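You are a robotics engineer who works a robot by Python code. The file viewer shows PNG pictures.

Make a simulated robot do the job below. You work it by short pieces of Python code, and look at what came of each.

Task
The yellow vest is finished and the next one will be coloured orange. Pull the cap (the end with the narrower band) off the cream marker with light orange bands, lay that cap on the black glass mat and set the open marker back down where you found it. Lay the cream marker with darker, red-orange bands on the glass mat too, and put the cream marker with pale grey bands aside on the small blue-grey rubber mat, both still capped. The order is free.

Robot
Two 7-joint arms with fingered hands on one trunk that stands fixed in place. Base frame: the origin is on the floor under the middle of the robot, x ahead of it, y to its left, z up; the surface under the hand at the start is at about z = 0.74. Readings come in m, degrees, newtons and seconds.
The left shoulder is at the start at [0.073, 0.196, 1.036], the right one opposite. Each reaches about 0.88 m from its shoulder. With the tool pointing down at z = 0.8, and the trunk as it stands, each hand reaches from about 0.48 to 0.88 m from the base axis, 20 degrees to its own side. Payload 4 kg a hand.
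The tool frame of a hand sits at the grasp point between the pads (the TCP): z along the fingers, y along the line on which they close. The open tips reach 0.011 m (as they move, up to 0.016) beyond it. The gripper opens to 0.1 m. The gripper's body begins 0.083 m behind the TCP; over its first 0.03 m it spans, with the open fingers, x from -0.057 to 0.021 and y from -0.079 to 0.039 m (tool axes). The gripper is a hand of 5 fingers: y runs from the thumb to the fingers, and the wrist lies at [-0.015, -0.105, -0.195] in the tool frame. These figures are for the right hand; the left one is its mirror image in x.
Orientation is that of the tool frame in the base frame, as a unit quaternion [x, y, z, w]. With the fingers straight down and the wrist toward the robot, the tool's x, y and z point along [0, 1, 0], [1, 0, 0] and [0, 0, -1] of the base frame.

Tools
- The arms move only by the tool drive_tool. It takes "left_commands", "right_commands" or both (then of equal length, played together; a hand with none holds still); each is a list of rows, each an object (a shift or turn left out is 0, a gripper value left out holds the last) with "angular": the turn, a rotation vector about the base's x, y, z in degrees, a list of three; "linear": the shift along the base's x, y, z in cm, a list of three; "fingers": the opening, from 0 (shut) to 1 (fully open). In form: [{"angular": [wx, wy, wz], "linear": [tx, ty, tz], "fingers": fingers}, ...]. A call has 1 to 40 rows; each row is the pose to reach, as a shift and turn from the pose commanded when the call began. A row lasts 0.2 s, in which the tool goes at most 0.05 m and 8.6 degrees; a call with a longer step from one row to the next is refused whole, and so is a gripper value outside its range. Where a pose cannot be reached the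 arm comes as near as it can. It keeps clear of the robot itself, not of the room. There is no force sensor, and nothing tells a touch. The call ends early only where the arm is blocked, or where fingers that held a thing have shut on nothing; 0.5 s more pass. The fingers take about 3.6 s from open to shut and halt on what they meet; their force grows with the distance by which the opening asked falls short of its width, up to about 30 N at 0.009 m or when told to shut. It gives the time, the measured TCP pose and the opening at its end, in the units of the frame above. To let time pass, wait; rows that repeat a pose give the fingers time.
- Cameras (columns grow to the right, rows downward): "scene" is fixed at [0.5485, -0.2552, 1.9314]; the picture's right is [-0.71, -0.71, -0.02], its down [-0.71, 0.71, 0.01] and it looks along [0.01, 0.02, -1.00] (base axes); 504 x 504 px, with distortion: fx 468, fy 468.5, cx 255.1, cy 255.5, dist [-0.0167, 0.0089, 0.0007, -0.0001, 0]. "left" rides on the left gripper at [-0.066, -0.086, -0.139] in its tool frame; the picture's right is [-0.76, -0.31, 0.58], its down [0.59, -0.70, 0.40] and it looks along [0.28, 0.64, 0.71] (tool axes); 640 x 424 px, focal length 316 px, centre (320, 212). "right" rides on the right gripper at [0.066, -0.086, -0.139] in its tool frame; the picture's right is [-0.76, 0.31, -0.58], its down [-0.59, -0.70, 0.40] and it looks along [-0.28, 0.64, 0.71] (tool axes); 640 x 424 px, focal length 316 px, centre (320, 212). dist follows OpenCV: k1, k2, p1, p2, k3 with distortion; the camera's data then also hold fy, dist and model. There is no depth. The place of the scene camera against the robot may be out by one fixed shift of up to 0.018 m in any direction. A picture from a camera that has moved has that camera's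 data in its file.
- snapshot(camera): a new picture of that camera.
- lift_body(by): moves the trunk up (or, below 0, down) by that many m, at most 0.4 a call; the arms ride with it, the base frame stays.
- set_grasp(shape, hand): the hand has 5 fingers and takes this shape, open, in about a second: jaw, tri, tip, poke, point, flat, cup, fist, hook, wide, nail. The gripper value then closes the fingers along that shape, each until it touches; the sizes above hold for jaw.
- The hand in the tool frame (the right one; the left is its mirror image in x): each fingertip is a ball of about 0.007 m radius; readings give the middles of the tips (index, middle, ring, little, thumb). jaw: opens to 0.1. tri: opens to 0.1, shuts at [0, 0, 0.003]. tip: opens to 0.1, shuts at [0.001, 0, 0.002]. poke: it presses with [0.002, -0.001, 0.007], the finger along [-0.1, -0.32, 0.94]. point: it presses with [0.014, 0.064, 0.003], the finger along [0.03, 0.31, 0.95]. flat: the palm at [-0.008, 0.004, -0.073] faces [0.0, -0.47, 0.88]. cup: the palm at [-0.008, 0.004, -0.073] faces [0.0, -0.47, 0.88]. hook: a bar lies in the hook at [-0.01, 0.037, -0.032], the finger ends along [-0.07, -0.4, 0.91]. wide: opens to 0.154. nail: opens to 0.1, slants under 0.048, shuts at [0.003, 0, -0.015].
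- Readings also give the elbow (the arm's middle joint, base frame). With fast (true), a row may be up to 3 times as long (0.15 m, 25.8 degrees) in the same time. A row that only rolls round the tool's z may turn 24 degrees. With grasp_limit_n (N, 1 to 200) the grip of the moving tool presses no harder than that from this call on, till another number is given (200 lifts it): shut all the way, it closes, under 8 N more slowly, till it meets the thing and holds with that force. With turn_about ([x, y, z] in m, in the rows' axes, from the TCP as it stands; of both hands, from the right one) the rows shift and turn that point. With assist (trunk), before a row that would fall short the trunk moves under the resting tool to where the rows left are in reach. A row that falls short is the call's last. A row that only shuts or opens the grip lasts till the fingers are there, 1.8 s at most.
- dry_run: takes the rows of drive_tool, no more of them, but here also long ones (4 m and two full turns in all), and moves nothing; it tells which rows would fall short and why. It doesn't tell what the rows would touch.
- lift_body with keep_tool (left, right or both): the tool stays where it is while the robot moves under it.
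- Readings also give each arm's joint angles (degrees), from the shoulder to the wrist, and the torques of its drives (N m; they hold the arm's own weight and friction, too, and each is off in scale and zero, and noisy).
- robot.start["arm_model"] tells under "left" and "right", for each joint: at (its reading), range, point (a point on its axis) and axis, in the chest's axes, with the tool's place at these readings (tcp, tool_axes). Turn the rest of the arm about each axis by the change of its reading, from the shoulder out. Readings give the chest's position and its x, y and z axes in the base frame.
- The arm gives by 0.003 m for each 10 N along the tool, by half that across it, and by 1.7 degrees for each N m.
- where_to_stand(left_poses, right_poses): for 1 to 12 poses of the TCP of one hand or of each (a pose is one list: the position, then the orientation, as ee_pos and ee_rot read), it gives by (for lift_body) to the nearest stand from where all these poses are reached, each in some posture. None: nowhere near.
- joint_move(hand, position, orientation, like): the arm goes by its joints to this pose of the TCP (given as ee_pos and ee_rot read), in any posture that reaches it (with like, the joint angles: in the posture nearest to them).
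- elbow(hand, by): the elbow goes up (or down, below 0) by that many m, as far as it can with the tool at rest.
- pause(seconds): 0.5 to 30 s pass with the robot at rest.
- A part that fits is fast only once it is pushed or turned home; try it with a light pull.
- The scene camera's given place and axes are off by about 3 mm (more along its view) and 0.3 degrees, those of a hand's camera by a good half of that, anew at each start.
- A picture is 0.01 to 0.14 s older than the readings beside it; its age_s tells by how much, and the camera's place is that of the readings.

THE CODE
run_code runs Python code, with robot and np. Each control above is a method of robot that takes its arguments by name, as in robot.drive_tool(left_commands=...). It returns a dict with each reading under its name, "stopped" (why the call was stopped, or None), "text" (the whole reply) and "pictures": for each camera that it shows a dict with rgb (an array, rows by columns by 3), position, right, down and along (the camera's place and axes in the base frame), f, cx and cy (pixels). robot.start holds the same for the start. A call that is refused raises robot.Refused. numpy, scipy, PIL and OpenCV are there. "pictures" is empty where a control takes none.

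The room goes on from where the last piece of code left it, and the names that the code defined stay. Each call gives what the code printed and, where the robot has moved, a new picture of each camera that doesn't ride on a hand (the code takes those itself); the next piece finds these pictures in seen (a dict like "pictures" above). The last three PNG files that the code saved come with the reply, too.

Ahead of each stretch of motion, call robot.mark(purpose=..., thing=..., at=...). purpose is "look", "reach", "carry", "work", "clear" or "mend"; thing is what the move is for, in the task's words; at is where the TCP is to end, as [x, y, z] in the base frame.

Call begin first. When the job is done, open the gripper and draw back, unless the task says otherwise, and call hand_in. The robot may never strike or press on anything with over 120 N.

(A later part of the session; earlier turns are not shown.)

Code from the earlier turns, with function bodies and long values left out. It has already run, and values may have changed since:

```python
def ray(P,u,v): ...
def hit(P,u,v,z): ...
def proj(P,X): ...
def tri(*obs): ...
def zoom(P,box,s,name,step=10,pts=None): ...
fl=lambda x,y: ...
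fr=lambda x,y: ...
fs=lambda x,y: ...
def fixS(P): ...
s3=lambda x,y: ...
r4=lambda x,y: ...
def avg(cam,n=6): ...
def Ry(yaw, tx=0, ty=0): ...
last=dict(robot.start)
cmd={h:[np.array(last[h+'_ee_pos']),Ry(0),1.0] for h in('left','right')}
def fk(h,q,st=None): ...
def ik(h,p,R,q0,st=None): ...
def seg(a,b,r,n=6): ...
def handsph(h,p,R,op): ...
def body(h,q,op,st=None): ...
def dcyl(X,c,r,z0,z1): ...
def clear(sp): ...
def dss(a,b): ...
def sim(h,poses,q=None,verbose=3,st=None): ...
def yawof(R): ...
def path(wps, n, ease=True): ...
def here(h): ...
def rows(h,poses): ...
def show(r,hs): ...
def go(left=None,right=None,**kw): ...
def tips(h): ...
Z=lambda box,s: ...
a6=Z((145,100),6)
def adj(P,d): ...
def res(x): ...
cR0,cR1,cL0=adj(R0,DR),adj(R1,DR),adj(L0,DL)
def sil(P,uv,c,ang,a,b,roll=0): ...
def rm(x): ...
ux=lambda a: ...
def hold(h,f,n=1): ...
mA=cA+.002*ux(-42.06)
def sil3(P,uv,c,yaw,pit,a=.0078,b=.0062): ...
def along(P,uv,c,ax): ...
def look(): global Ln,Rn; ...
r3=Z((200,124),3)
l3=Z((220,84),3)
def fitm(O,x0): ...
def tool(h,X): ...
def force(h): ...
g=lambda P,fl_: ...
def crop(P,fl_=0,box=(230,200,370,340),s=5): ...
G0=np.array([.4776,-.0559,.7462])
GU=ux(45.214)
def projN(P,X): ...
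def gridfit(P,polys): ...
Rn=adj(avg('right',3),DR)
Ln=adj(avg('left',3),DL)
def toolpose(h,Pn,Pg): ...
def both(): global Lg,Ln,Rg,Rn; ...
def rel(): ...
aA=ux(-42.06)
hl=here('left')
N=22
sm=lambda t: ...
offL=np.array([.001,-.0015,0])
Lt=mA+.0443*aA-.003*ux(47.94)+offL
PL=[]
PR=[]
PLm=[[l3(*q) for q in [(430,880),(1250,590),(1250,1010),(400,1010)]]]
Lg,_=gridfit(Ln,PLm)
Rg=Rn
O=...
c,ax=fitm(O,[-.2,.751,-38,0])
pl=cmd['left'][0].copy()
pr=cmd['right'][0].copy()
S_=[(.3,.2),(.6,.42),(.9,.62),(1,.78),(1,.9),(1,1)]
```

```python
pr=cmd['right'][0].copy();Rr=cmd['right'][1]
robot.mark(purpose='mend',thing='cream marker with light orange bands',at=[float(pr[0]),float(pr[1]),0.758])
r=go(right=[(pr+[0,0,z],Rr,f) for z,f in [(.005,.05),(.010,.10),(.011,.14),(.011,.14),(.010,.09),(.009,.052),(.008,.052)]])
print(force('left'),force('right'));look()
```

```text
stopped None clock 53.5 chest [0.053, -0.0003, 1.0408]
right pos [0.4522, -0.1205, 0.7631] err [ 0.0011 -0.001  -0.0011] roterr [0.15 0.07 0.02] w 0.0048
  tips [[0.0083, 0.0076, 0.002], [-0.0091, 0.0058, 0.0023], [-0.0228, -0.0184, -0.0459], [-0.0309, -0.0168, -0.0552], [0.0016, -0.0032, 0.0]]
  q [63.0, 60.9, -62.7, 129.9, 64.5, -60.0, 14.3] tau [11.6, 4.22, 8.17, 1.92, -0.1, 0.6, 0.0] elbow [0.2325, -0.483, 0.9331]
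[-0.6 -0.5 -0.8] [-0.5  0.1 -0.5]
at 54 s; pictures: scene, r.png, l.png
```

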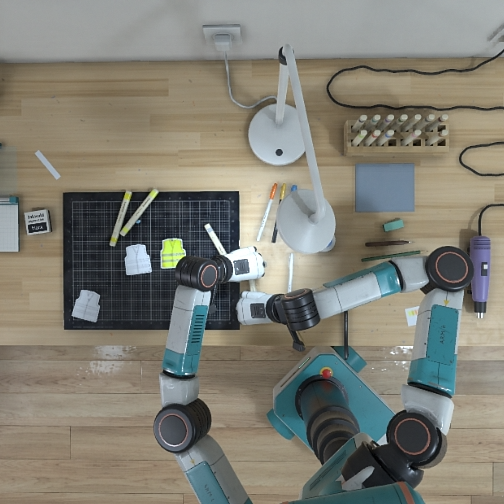

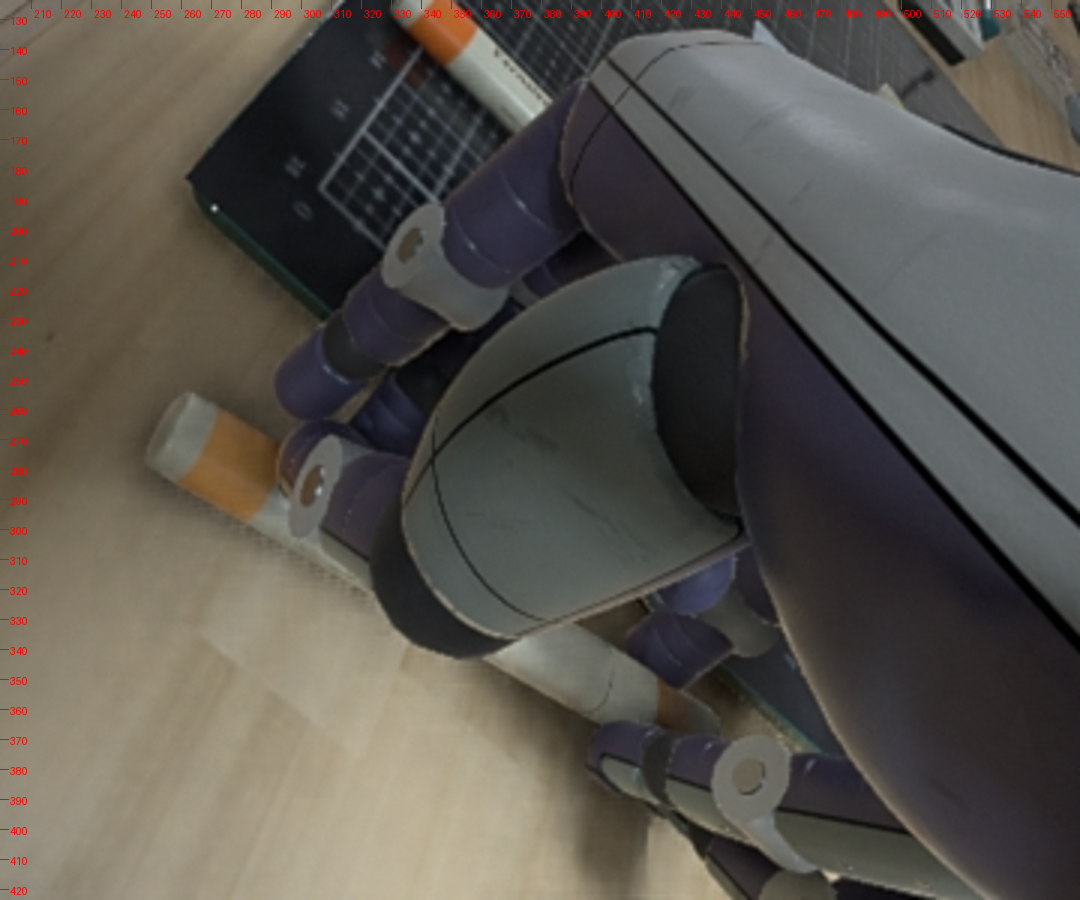

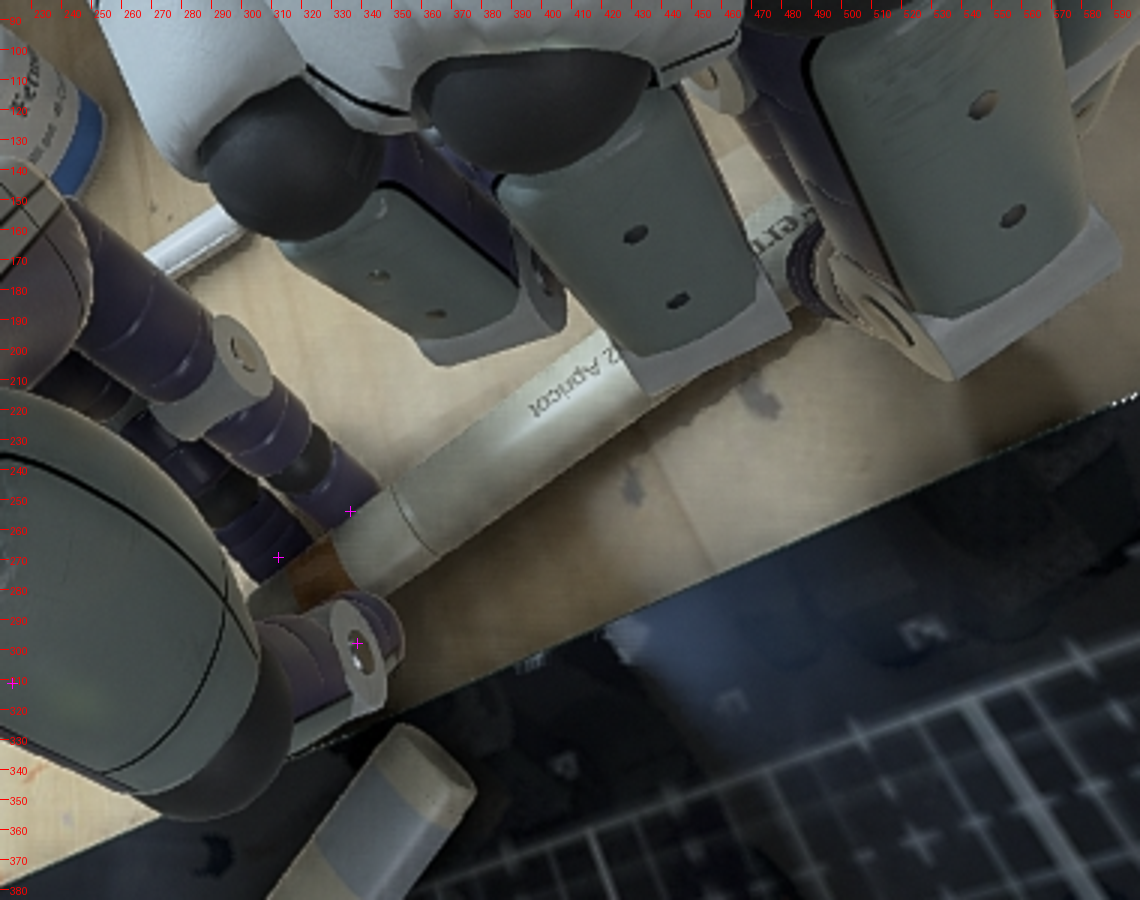

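```python
pr=cmd['right'][0].copy();pl=cmd['left'][0].copy()
PR=[(pr+[0,0,z],Rr,f) for z,f in [(.001,.11),(.001,.17),(.001,.22),(0,.25),(-.003,.25),(-.007,.25),(-.0105,.25),(-.0127,.25)]]
PL=[(pl+[0,0,.0008*s_],Ry(-127,0,5.5*s_),0) for s_ in(.1,.3,.5,.7,.9,1,1,1)]
print(dss(handsph('right',*PR[-1]),handsph('left',PL[-1][0],PL[-1][1],.1)),PR[-1][0])
t=robot.dry_run(left_commands=rows('left',PL),right_commands=rows('right',PR))['text'];print(t)
if t.startswith('every'):
    robot.mark(purpose='mend',thing='cream marker with light orange bands',at=[float(v) for v in PR[-1][0]])
    r=go(left=PL,right=PR);print(force('left'),force('right'));look()
```

```text
0.014874907637085932 [ 0.4511 -0.1195  0.7515]
every row is in reach
left fingertips at the last pose, as now bent (base frame): [[0.519, -0.19, 0.749], [0.534, -0.2, 0.75], [0.558, -0.181, 0.809], [0.564, -0.188, 0.818], [0.541, -0.176, 0.749]]
right fingertips at the last pose, as now bent (base frame): [[0.452, -0.106, 0.747], [0.464, -0.118, 0.747], [0.46, -0.148, 0.791], [0.468, -0.153, 0.8], [0.447, -0.125, 0.749]]
stopped None clock 55.6 chest [0.0528, 0.0001, 1.0403]
left pos [0.533, -0.1859, 0.754] err [-0.0012  0.0005  0.0014] roterr [0.03 0.42 0.23] w 0.0101
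  tips [[-0.0082, 0.0111, 0.0027], [0.0092, 0.0103, 0.0041], [0.0227, -0.019, -0.0546], [0.0322, -0.0176, -0.063], [0.0004, -0.0126, 0.0034]]
  q [87.1, -1.2, -83.6, 58.9, 109.3, -71.6, -75.1] tau [20.02, -2.01, 6.72, 1.91, 0.63, 0.1, 0.14] elbow [0.406, 0.1611, 0.9617]
right pos [0.4515, -0.1203, 0.7523] err [ 0.0004 -0.0008  0.0008] roterr [ 0.11 -0.04  0.13] w 0.0245
  tips [[0.0095, 0.0204, 0.0034], [-0.0084, 0.0198, 0.0041], [-0.0242, -0.0171, -0.0397], [-0.033, -0.0157, -0.0487], [-0.0002, -0.0211, 0.0033]]
  q [61.8, 60.7, -63.2, 129.4, 63.1, -59.0, 14.0] tau [11.44, 3.84, 7.25, 1.35, -0.16, 0.52, -0.04] elbow [0.2343, -0.4819, 0.9279]
[-0.1  0.2 -0.9] [ 0.5  1.  -3.4]
at 56 s; pictures: scene, r.png, l.png
```

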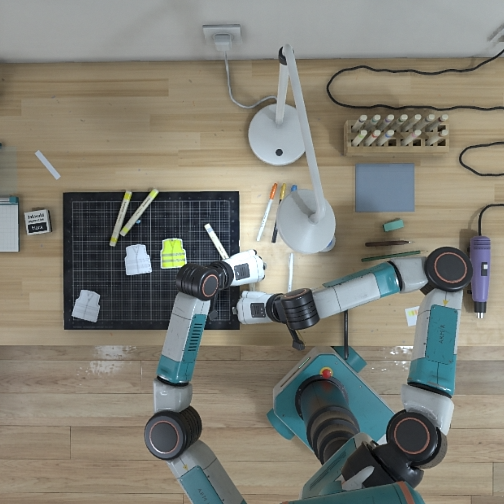

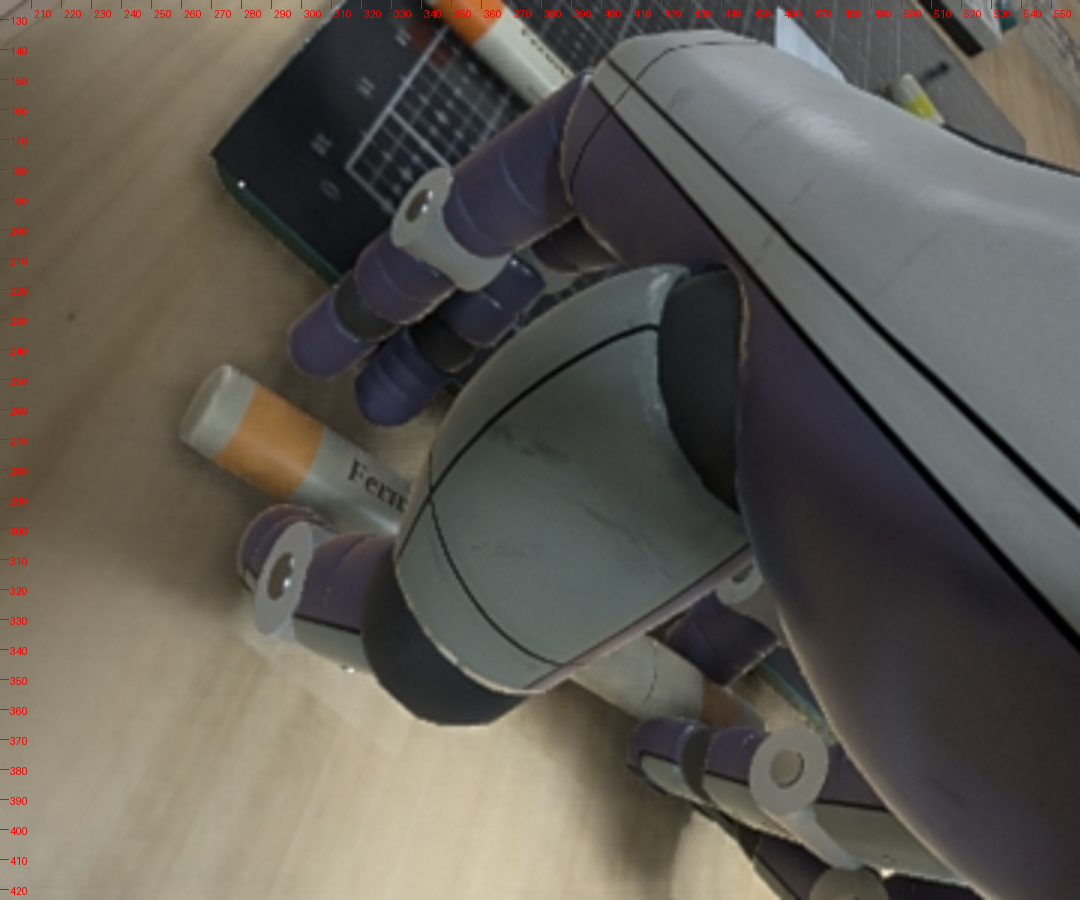

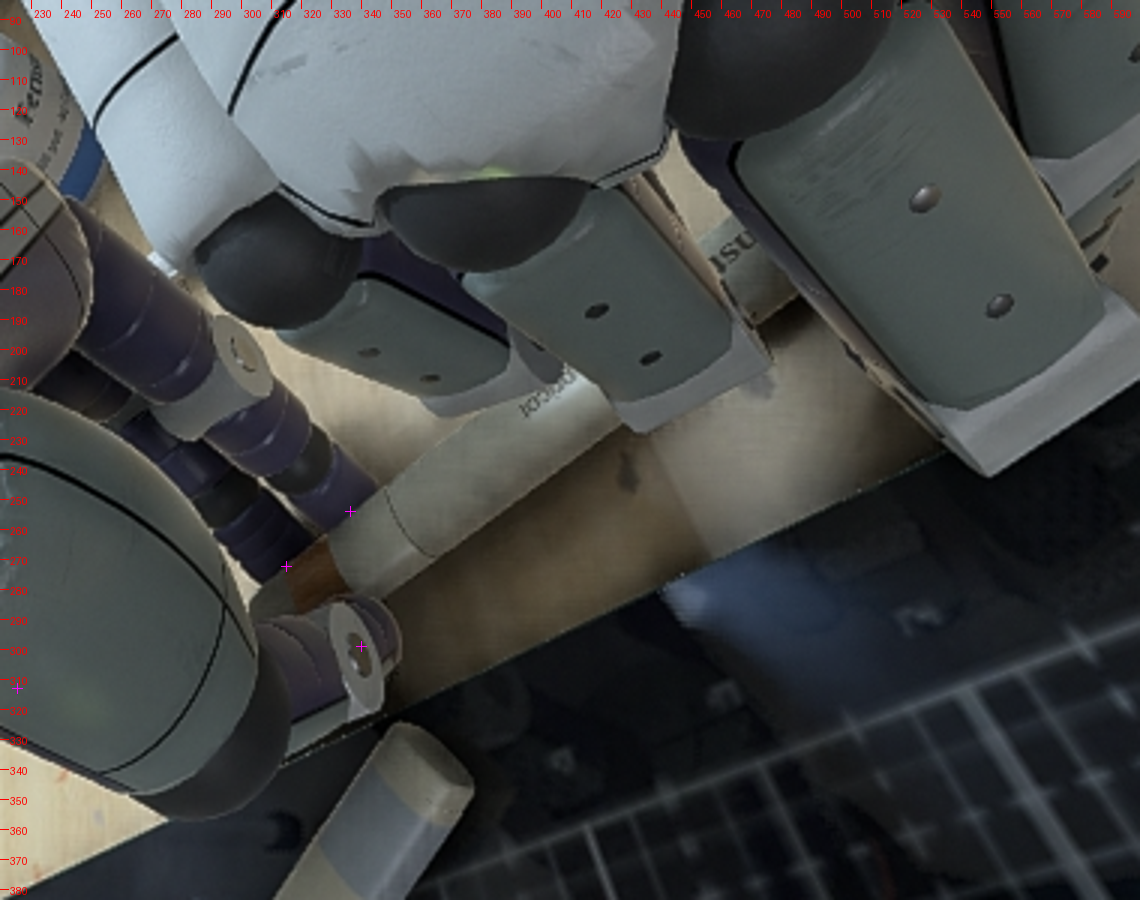

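```python
e1=hit(Rn,*r3(328,426),.7468);e2=hit(Rn,*r3(286,499),.7468);off=tool('right',(e1+e2)/2);print(off)
pr=cmd['right'][0].copy();dy=float(np.clip(off[1],-.004,.004))*cmd['right'][1][:,1]
PR=[(pr+dy*.5+[0,0,.0004],Rr,.21),(pr+dy+[0,0,.0004],Rr,.17),(pr+dy+[0,0,.0004],Rr,0)]+[(pr+dy-[0,0,z],Rr,0) for z in np.linspace(.0003,.0045,12)]
robot.mark(purpose='work',thing='cream marker with light orange bands',at=[float(v) for v in PR[-1][0]])
r=go(right=PR,grasp_limit_n=30);print(force('left'),force('right'));show(r,['left']);look()
```

```text
[ 0.0013 -0.0021  0.0055]
stopped None clock 58.9 chest [0.0531, 0.0001, 1.0391]
right pos [0.4485, -0.1194, 0.7503] err [-0.0013  0.0017  0.0033] roterr [ 0.36 -0.01  0.13] w 0.0154
  tips [[0.0058, 0.0145, 0.0032], [-0.0089, 0.0138, 0.0026], [-0.0229, -0.0201, -0.0545], [-0.0305, -0.0173, -0.0627], [-0.0006, -0.0102, -0.0006]]
  q [62.7, 61.4, -64.7, 129.9, 62.8, -58.0, 14.5] tau [7.85, 4.87, 4.06, 0.34, -0.28, -0.24, -0.05] elbow [0.227, -0.4809, 0.9316]
[-1.6  0.9  0.1] [  1.    1.2 -11.7]
stopped None clock 58.9 chest [0.0531, 0.0001, 1.0391]
left pos [0.5329, -0.1859, 0.7539] err [-0.0013  0.0005  0.0013] roterr [0.15 0.38 0.12] w 0.0102
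  tips [[-0.0082, 0.0111, 0.0027], [0.0092, 0.0103, 0.0041], [0.0227, -0.019, -0.0546], [0.0322, -0.0176, -0.063], [0.001, -0.0132, 0.0034]]
  q [87.3, -1.2, -83.6, 58.9, 109.3, -71.7, -75.0] tau [19.92, -1.31, 6.64, 2.55, 0.94, -0.11, 0.25] elbow [0.4089, 0.1584, 0.9637]
at 59 s; pictures: scene, r.png, l.png
```

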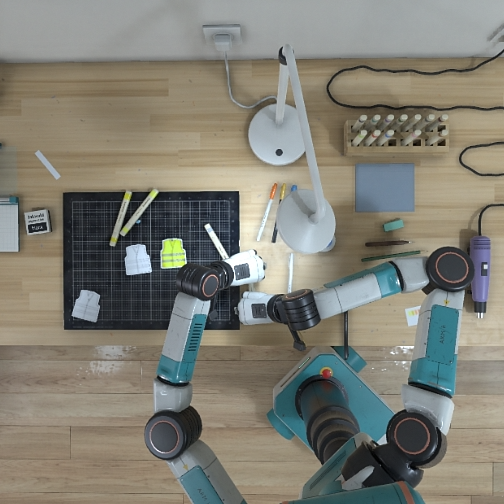

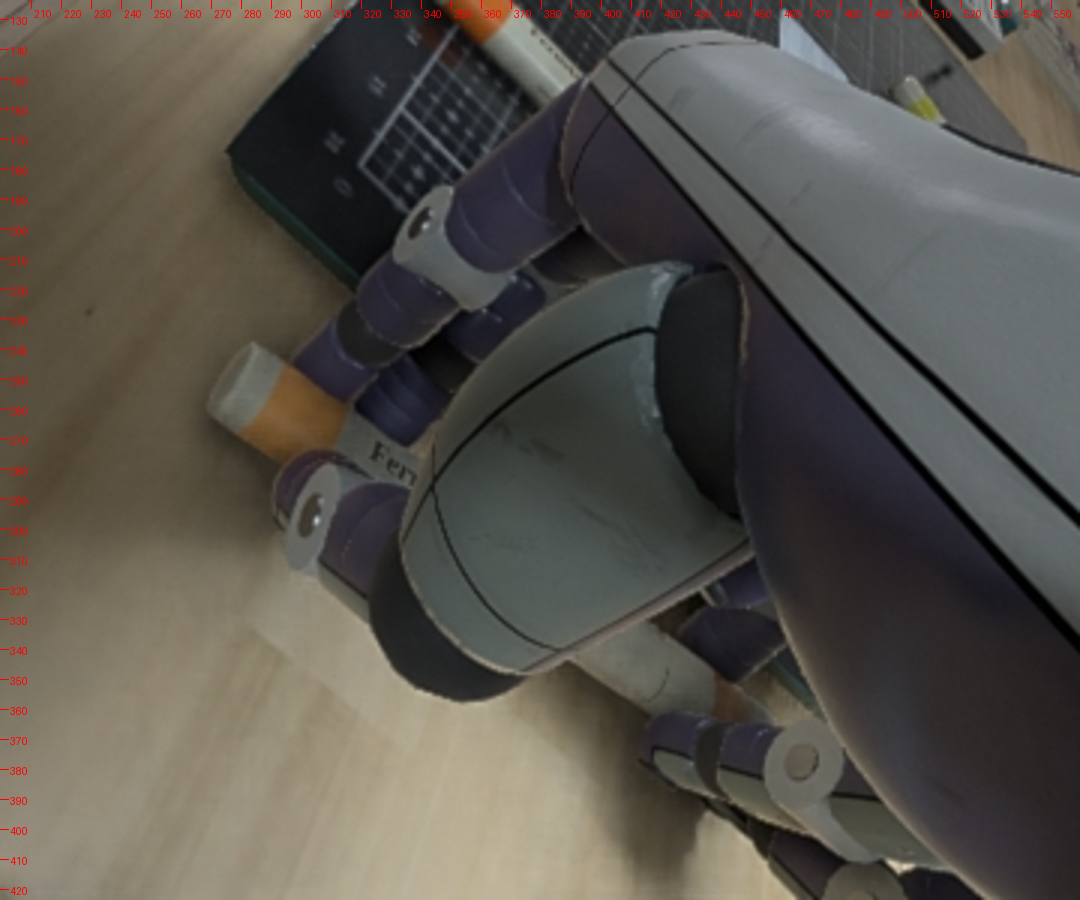

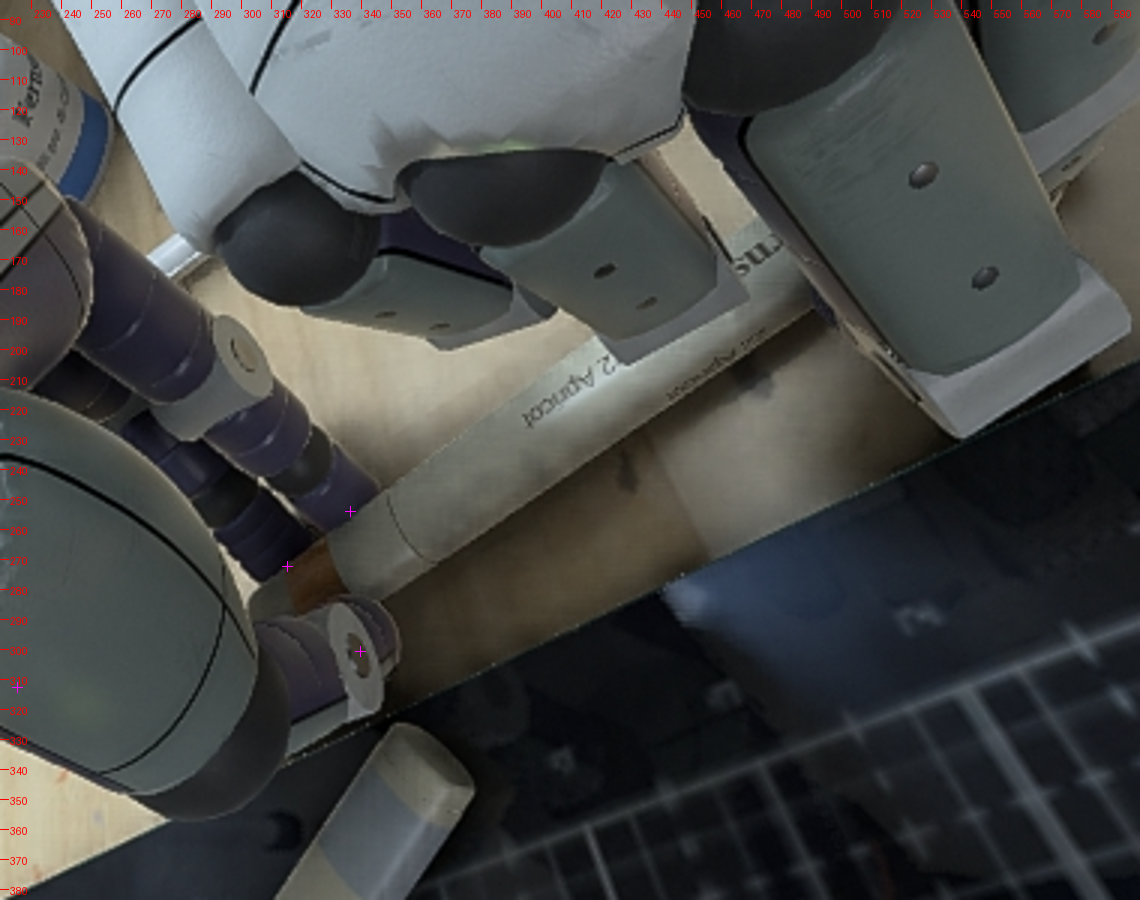

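```python
pull0=cmd['left'][0].copy()+[0,0,.0005];axp=ux(-38.3)+[0,0,.02]
robot.mark(purpose='work',thing='cap of the marker with light orange bands',at=[float(v) for v in pull0+.04*axp])
def pull(ds):
    r=go(left=[(pull0+d*axp,cmd['left'][1],0) for d in ds]);show(r,['right']);print(force('left'),force('right'),'axial',force('left')@axp,force('right')@axp);look()
pull((.002,.005,.008,.011))
```

```text
stopped None clock 60.2 chest [0.0534, -0.0, 1.039]
left pos [0.5408, -0.192, 0.7533] err [-0.002   0.0012 -0.    ] roterr [-0.07  0.08  0.09] w 0.0103
  tips [[-0.0089, 0.0111, 0.0032], [0.0089, 0.0099, 0.0024], [0.0227, -0.019, -0.0546], [0.0322, -0.0176, -0.063], [-0.0016, -0.0135, 0.0031]]
  q [87.4, -3.3, -83.0, 55.0, 109.4, -72.4, -77.0] tau [22.19, -2.68, 8.03, 2.1, 0.95, 0.66, 0.07] elbow [0.4065, 0.1468, 0.9651]
stopped None clock 60.2 chest [0.0534, -0.0, 1.039]
right pos [0.4512, -0.122, 0.7508] err [ 0.0014 -0.0009  0.0038] roterr [ 0.29 -0.22 -0.23] w 0.0142
  tips [[0.0087, 0.0136, 0.0032], [-0.0059, 0.0124, 0.002], [-0.0233, -0.0192, -0.0534], [-0.0305, -0.0173, -0.0627], [0.0011, -0.0095, 0.0006]]
  q [62.7, 61.5, -64.6, 129.8, 62.6, -58.0, 14.7] tau [6.82, 3.38, 2.91, 1.7, 0.51, -0.15, -0.04] elbow [0.2299, -0.4849, 0.9321]
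[ 1.1 -1.5  2.4] [ -2.    3.6 -12.7] axial 1.8409225552791015 -4.05475725552867
at 60 s; pictures: scene, r.png, l.png
```

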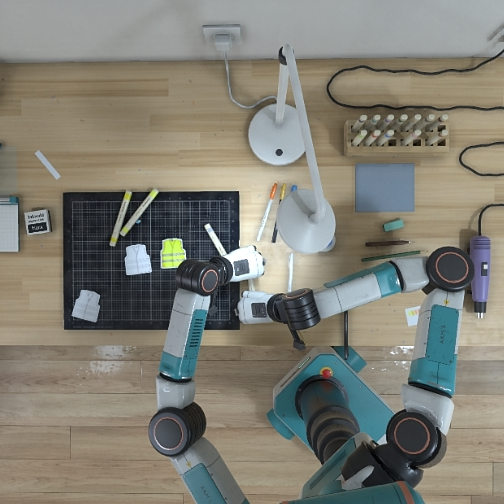

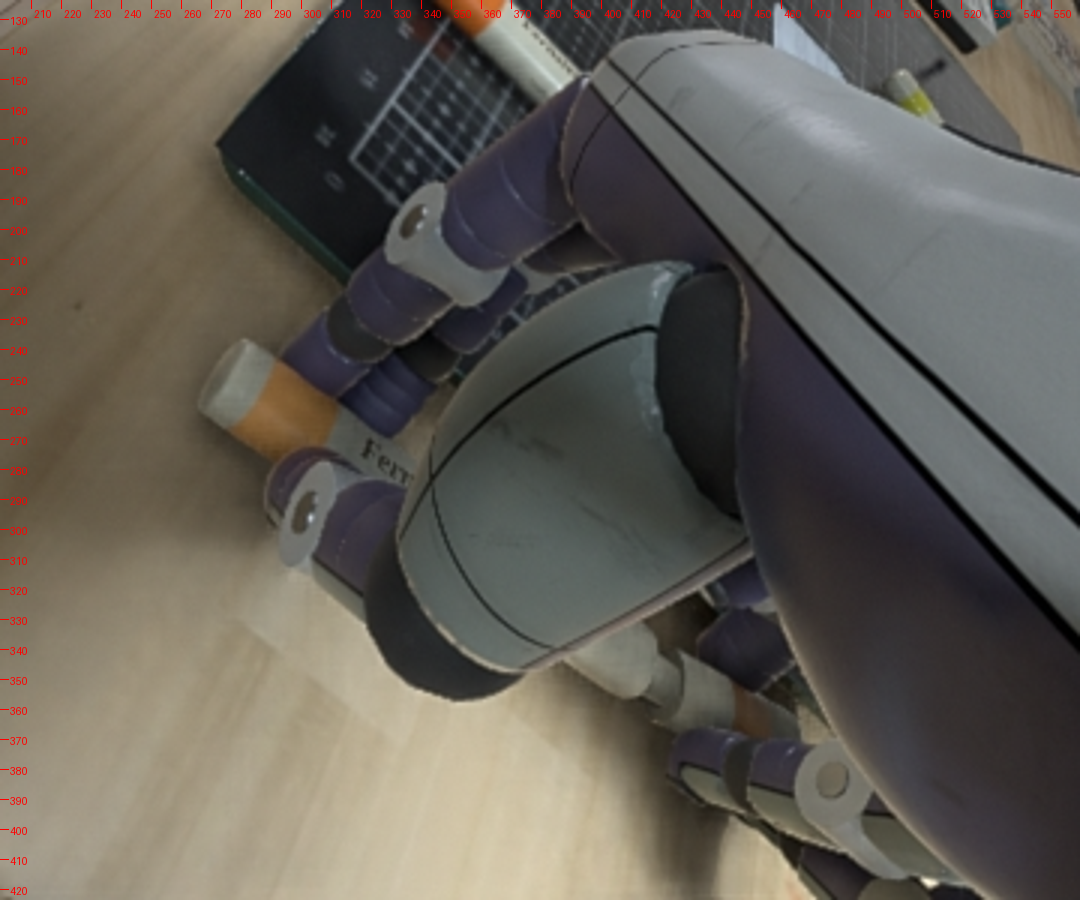

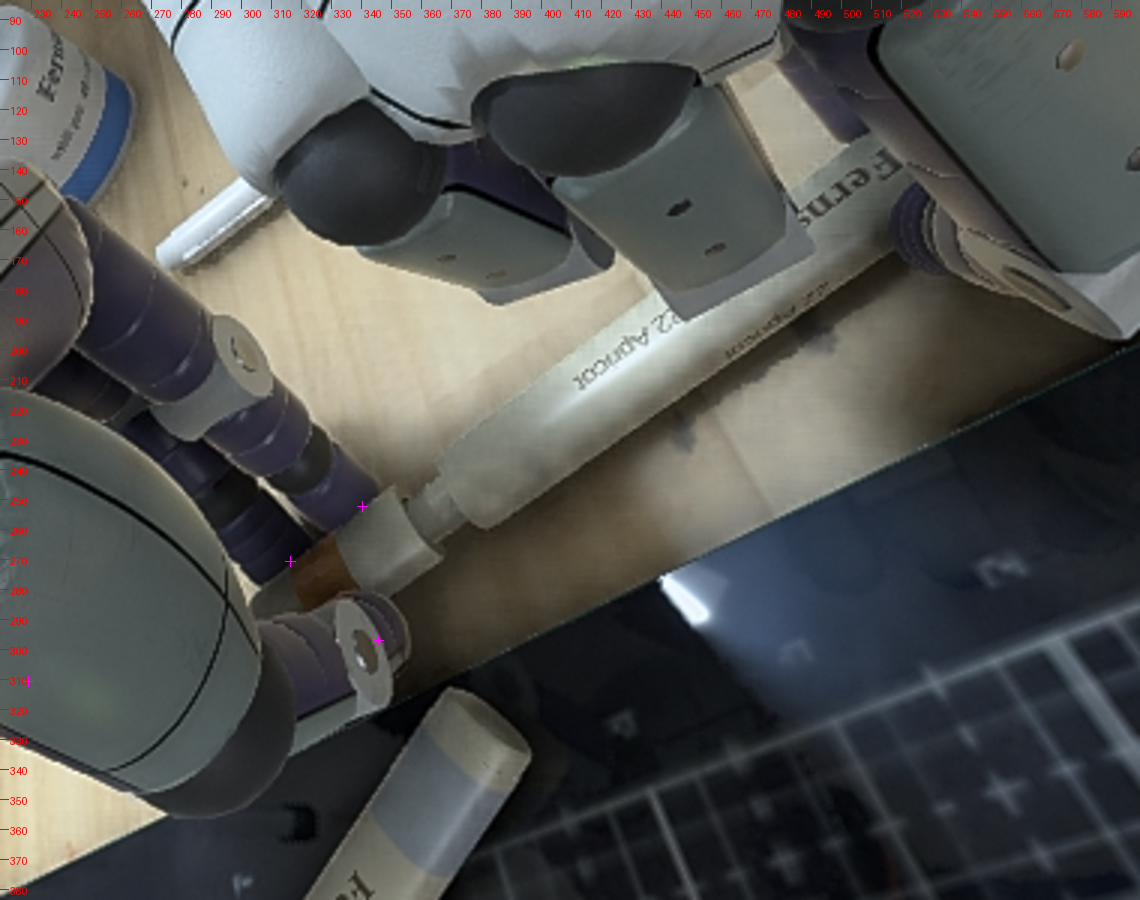

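```python
axp=ux(-38.3)
pull((.014,.019,.025,.031,.036,.039))
```

```text
stopped None clock 62.6 chest [0.0533, 0.0001, 1.039]
left pos [0.5637, -0.2094, 0.753] err [-0.0011  0.0012 -0.0001] roterr [-0.07  0.08  0.09] w 0.0103
  tips [[-0.0089, 0.0111, 0.0032], [0.0089, 0.0106, 0.0029], [0.0227, -0.019, -0.0546], [0.0322, -0.0176, -0.063], [-0.0008, -0.0124, 0.0037]]
  q [88.1, -11.2, -81.4, 39.2, 110.1, -75.8, -84.3] tau [21.31, -1.99, 5.58, 2.21, 0.71, 0.22, 0.12] elbow [0.3978, 0.0964, 0.9703]
stopped None clock 62.6 chest [0.0533, 0.0001, 1.039]
right pos [0.4509, -0.1215, 0.7509] err [ 0.0011 -0.0004  0.0039] roterr [ 0.29 -0.22  0.02] w 0.0136
  tips [[0.0108, 0.0145, 0.0042], [-0.0099, 0.0132, 0.0028], [-0.0233, -0.0192, -0.0534], [-0.0305, -0.0173, -0.0627], [0.004, -0.0101, -0.0005]]
  q [62.7, 61.4, -64.6, 129.8, 62.7, -58.0, 14.6] tau [6.88, 3.8, 3.5, 1.08, 0.19, -0.31, -0.02] elbow [0.2305, -0.4843, 0.9298]
[-0.3 -0.4 -1.3] [ -0.9   2.3 -12.5] axial 0.01247870155813113 -2.131790506608597
at 63 s; pictures: scene, r.png, l.png
```

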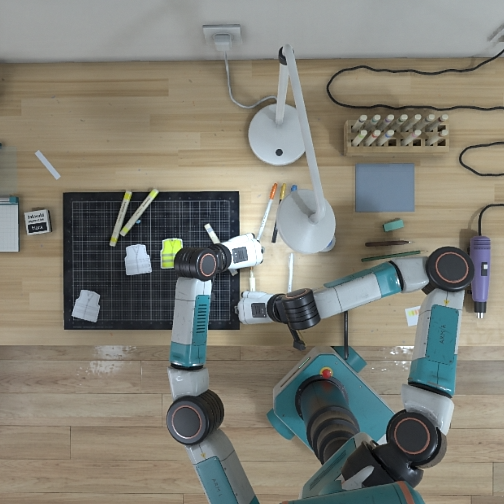

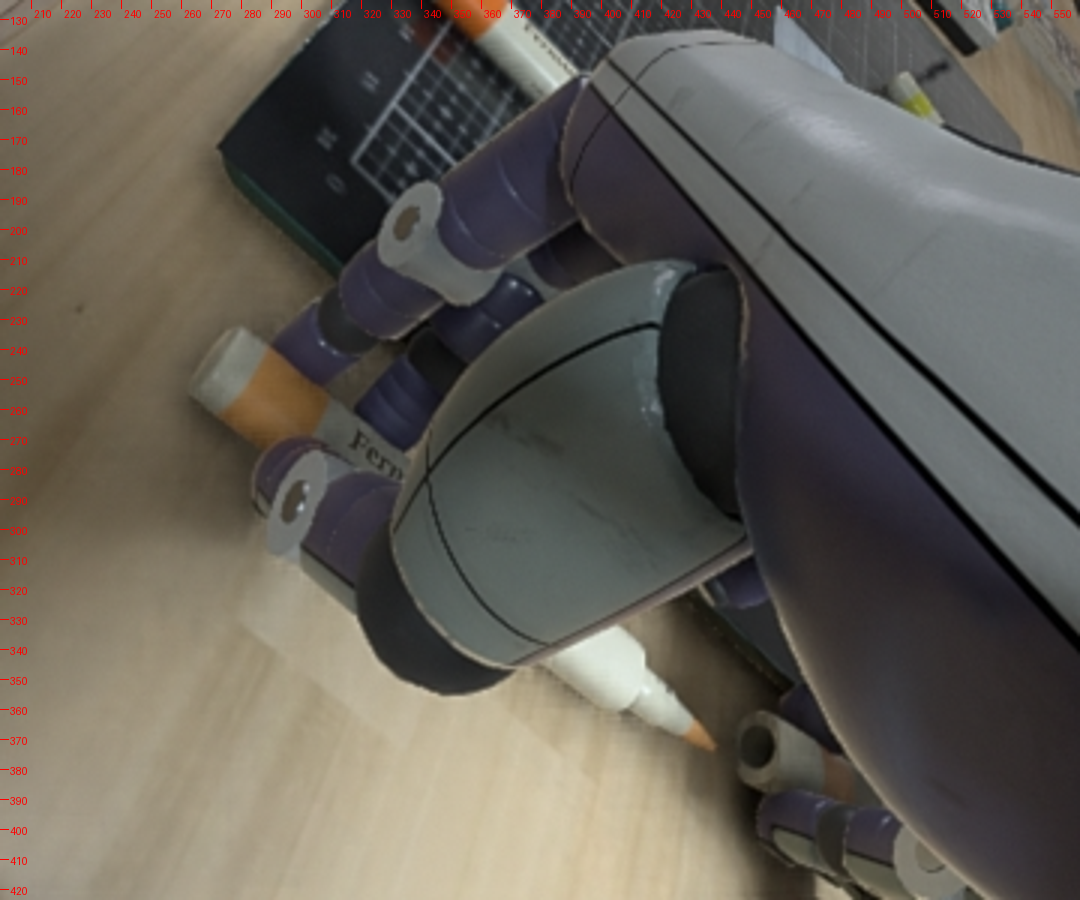

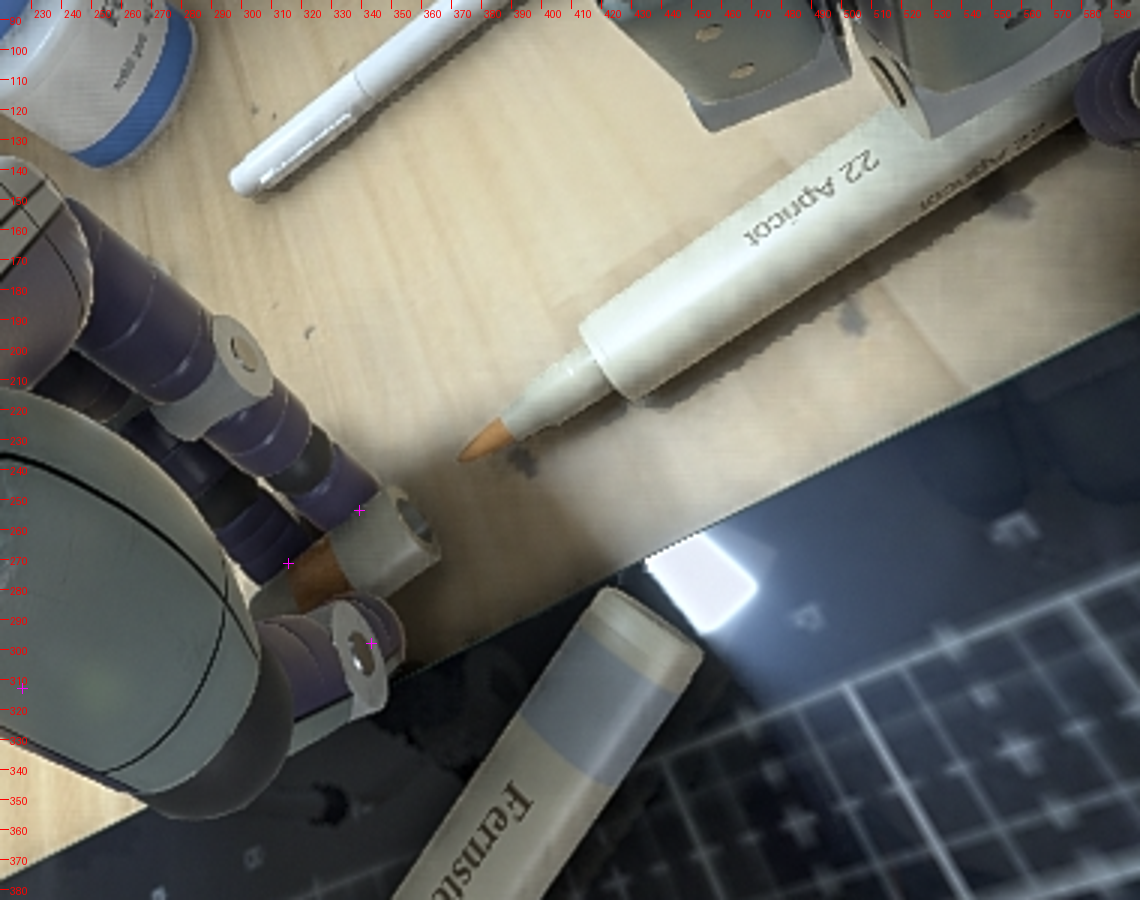

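```python
nib,e=tri((Rn,*r3(717,749)),(Ln,*l3(458,461)));print('nib',nib,e)
sh=hit(Ln,*l3(610,363),.7465);bt=hit(Rn,*r3(214,358),.7465);print(sh,bt,np.degrees(np.arctan2(*(sh-bt)[1::-1])))
for nm,X,X0 in(('shoulder',sh,mA+.037*aA),('butt',bt,mA-.0737*aA)): print(nm,(X-X0)@aA,(X-X0)@ux(47.94))
```

```text
nib [ 0.5355 -0.1957  0.7471] [np.float64(0.00109987446850883), np.float64(0.0010998744685086189)]
[ 0.5126 -0.1758  0.7465] [ 0.4315 -0.102   0.7465] -42.302137481348325
shoulder -0.014154012874997311 -0.010041897418868078
butt -0.013018058513967435 -0.009578866455291194
at 63 s; pictures: none, as the robot has not moved
```

```python
PL=path([here('left'),[.2,.563,-.204,.785,-126,0],[.5,.595,-.105,.80,-108,0],[.8,.632,.003,.783,-91,0],[1,.635,.008,.7592,-90,0]],18)
PL=[(p,Ry(yawof(R),0,5.5-4*sm(i/12)),0) for i,(p,R,f) in enumerate(PL)]
pr=cmd['right'][0].copy();dd=.0135*aA+.009*ux(47.94)
PR=[]
for i in range(1,19):
    p=pr+dd*sm((i-7)/8);p[2]=pr[2]+(.7545-pr[2])*sm(i/8)-.003*sm((i-13)/4);PR.append((p,Rr,0))
t=robot.dry_run(left_commands=rows('left',PL),right_commands=rows('right',PR))['text'];print(t[:200])
if t.startswith('every'):
    robot.mark(purpose='carry',thing='cap of the marker with light orange bands',at=[.635,.008,.759])
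    r=go(left=PL,right=PR,grasp_limit_n=10);look()
```

```text
every row is in reach
left fingertips at the last pose, as now bent (base frame): [[0.625, -0.003, 0.756], [0.643, -0.003, 0.756], [0.655, 0.027, 0.815], [0.664, 0.025, 0.823], [0.634, 0.021, 0.756]]

stopped None clock 66.6 chest [0.0534, 0.0001, 1.0391]
left pos [0.6331, 0.0088, 0.7586] err [-0.0019  0.0008 -0.0006] roterr [-0.11  0.12 -0.23] w 0.0093
  tips [[-0.0078, 0.0116, 0.0033], [0.0079, 0.0108, 0.0046], [0.0227, -0.019, -0.0546], [0.0322, -0.0176, -0.063], [-0.0007, -0.0127, 0.003]]
  q [89.3, 24.2, -84.8, 67.8, 109.4, -61.9, -55.4] tau [21.51, 0.53, 7.11, 1.72, 0.43, 0.29, 0.12] elbow [0.3945, 0.3077, 0.973]
right pos [0.4675, -0.1239, 0.7527] err [ 0.0016 -0.0004  0.0012] roterr [0.15 0.07 0.02] w 0.0134
  tips [[0.0096, 0.0117, 0.0025], [-0.0099, 0.0132, 0.0028], [-0.0233, -0.0192, -0.0534], [-0.0305, -0.0173, -0.0627], [0.0002, -0.0119, 0.0019]]
  q [63.8, 60.2, -64.3, 126.6, 65.0, -58.3, 12.0] tau [11.33, 4.13, 7.59, 1.1, -0.15, 0.41, -0.07] elbow [0.236, -0.4817, 0.9298]
at 67 s; pictures: scene, r.png, l.png
```

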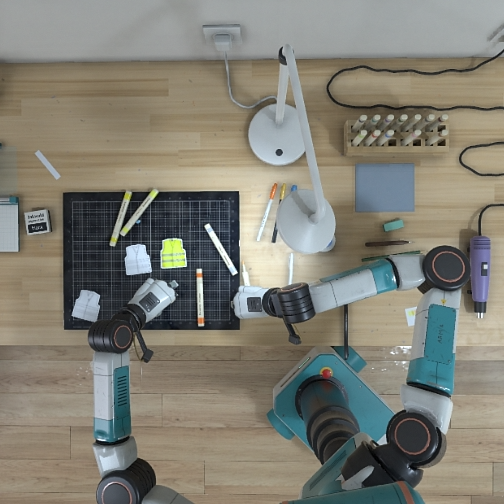

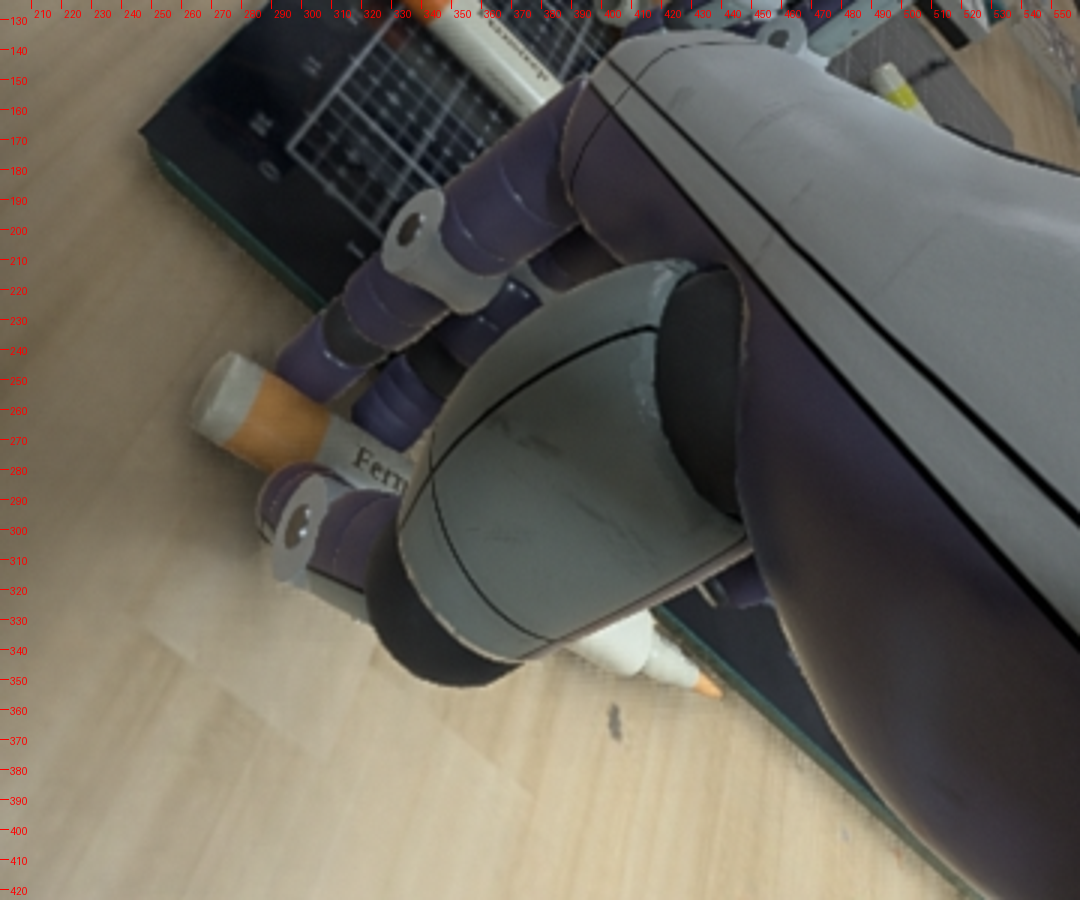

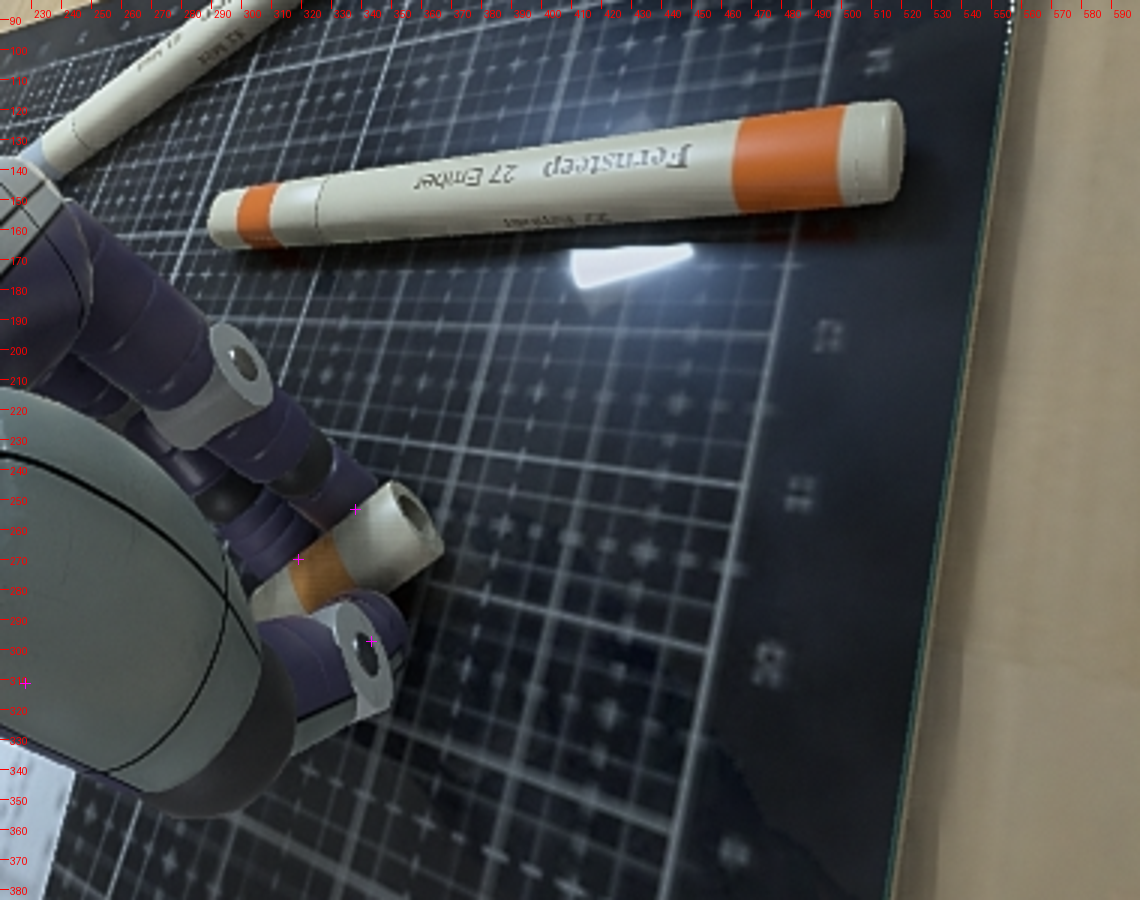

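```python
for z in(.7465,.749):
    nib=hit(Rn,*r3(722,697),z);bt=hit(Rn,*r3(213,388),z);print(np.linalg.norm(nib-bt),np.degrees(np.arctan2(*(nib-bt)[1::-1])),'nib from mat edge',(nib-[.4955,-.1103,0])@GU)
    for nm,X,X0 in(('nib',nib,mA+.067*aA),('butt',bt,mA-.0737*aA)): print(nm,(X-X0)@aA,(X-X0)@ux(47.94))
Sn=fixS(robot.snapshot(camera='scene')['pictures']['scene']);zoom(Sn,(190,210,300,330),8,'a.png',10,[mA+.067*aA,mA+.037*aA,[.6954,-.1883,.7522],[.5512,-.1496,.7522]])
```

```text
0.14093624672919 -34.872924931597865 nib from mat edge -0.007733242102216053
nib 0.0050970691651335215 0.014369693446972311
butt 0.005968165704475393 -0.0032627595616444532
0.13851978410004928 -34.872924931597886 nib from mat edge -0.009706413552304068
nib 0.0020793494605834168 0.012537971139783062
butt 0.00534792235911674 -0.004792159615018604
at 67 s; pictures: a.png
```

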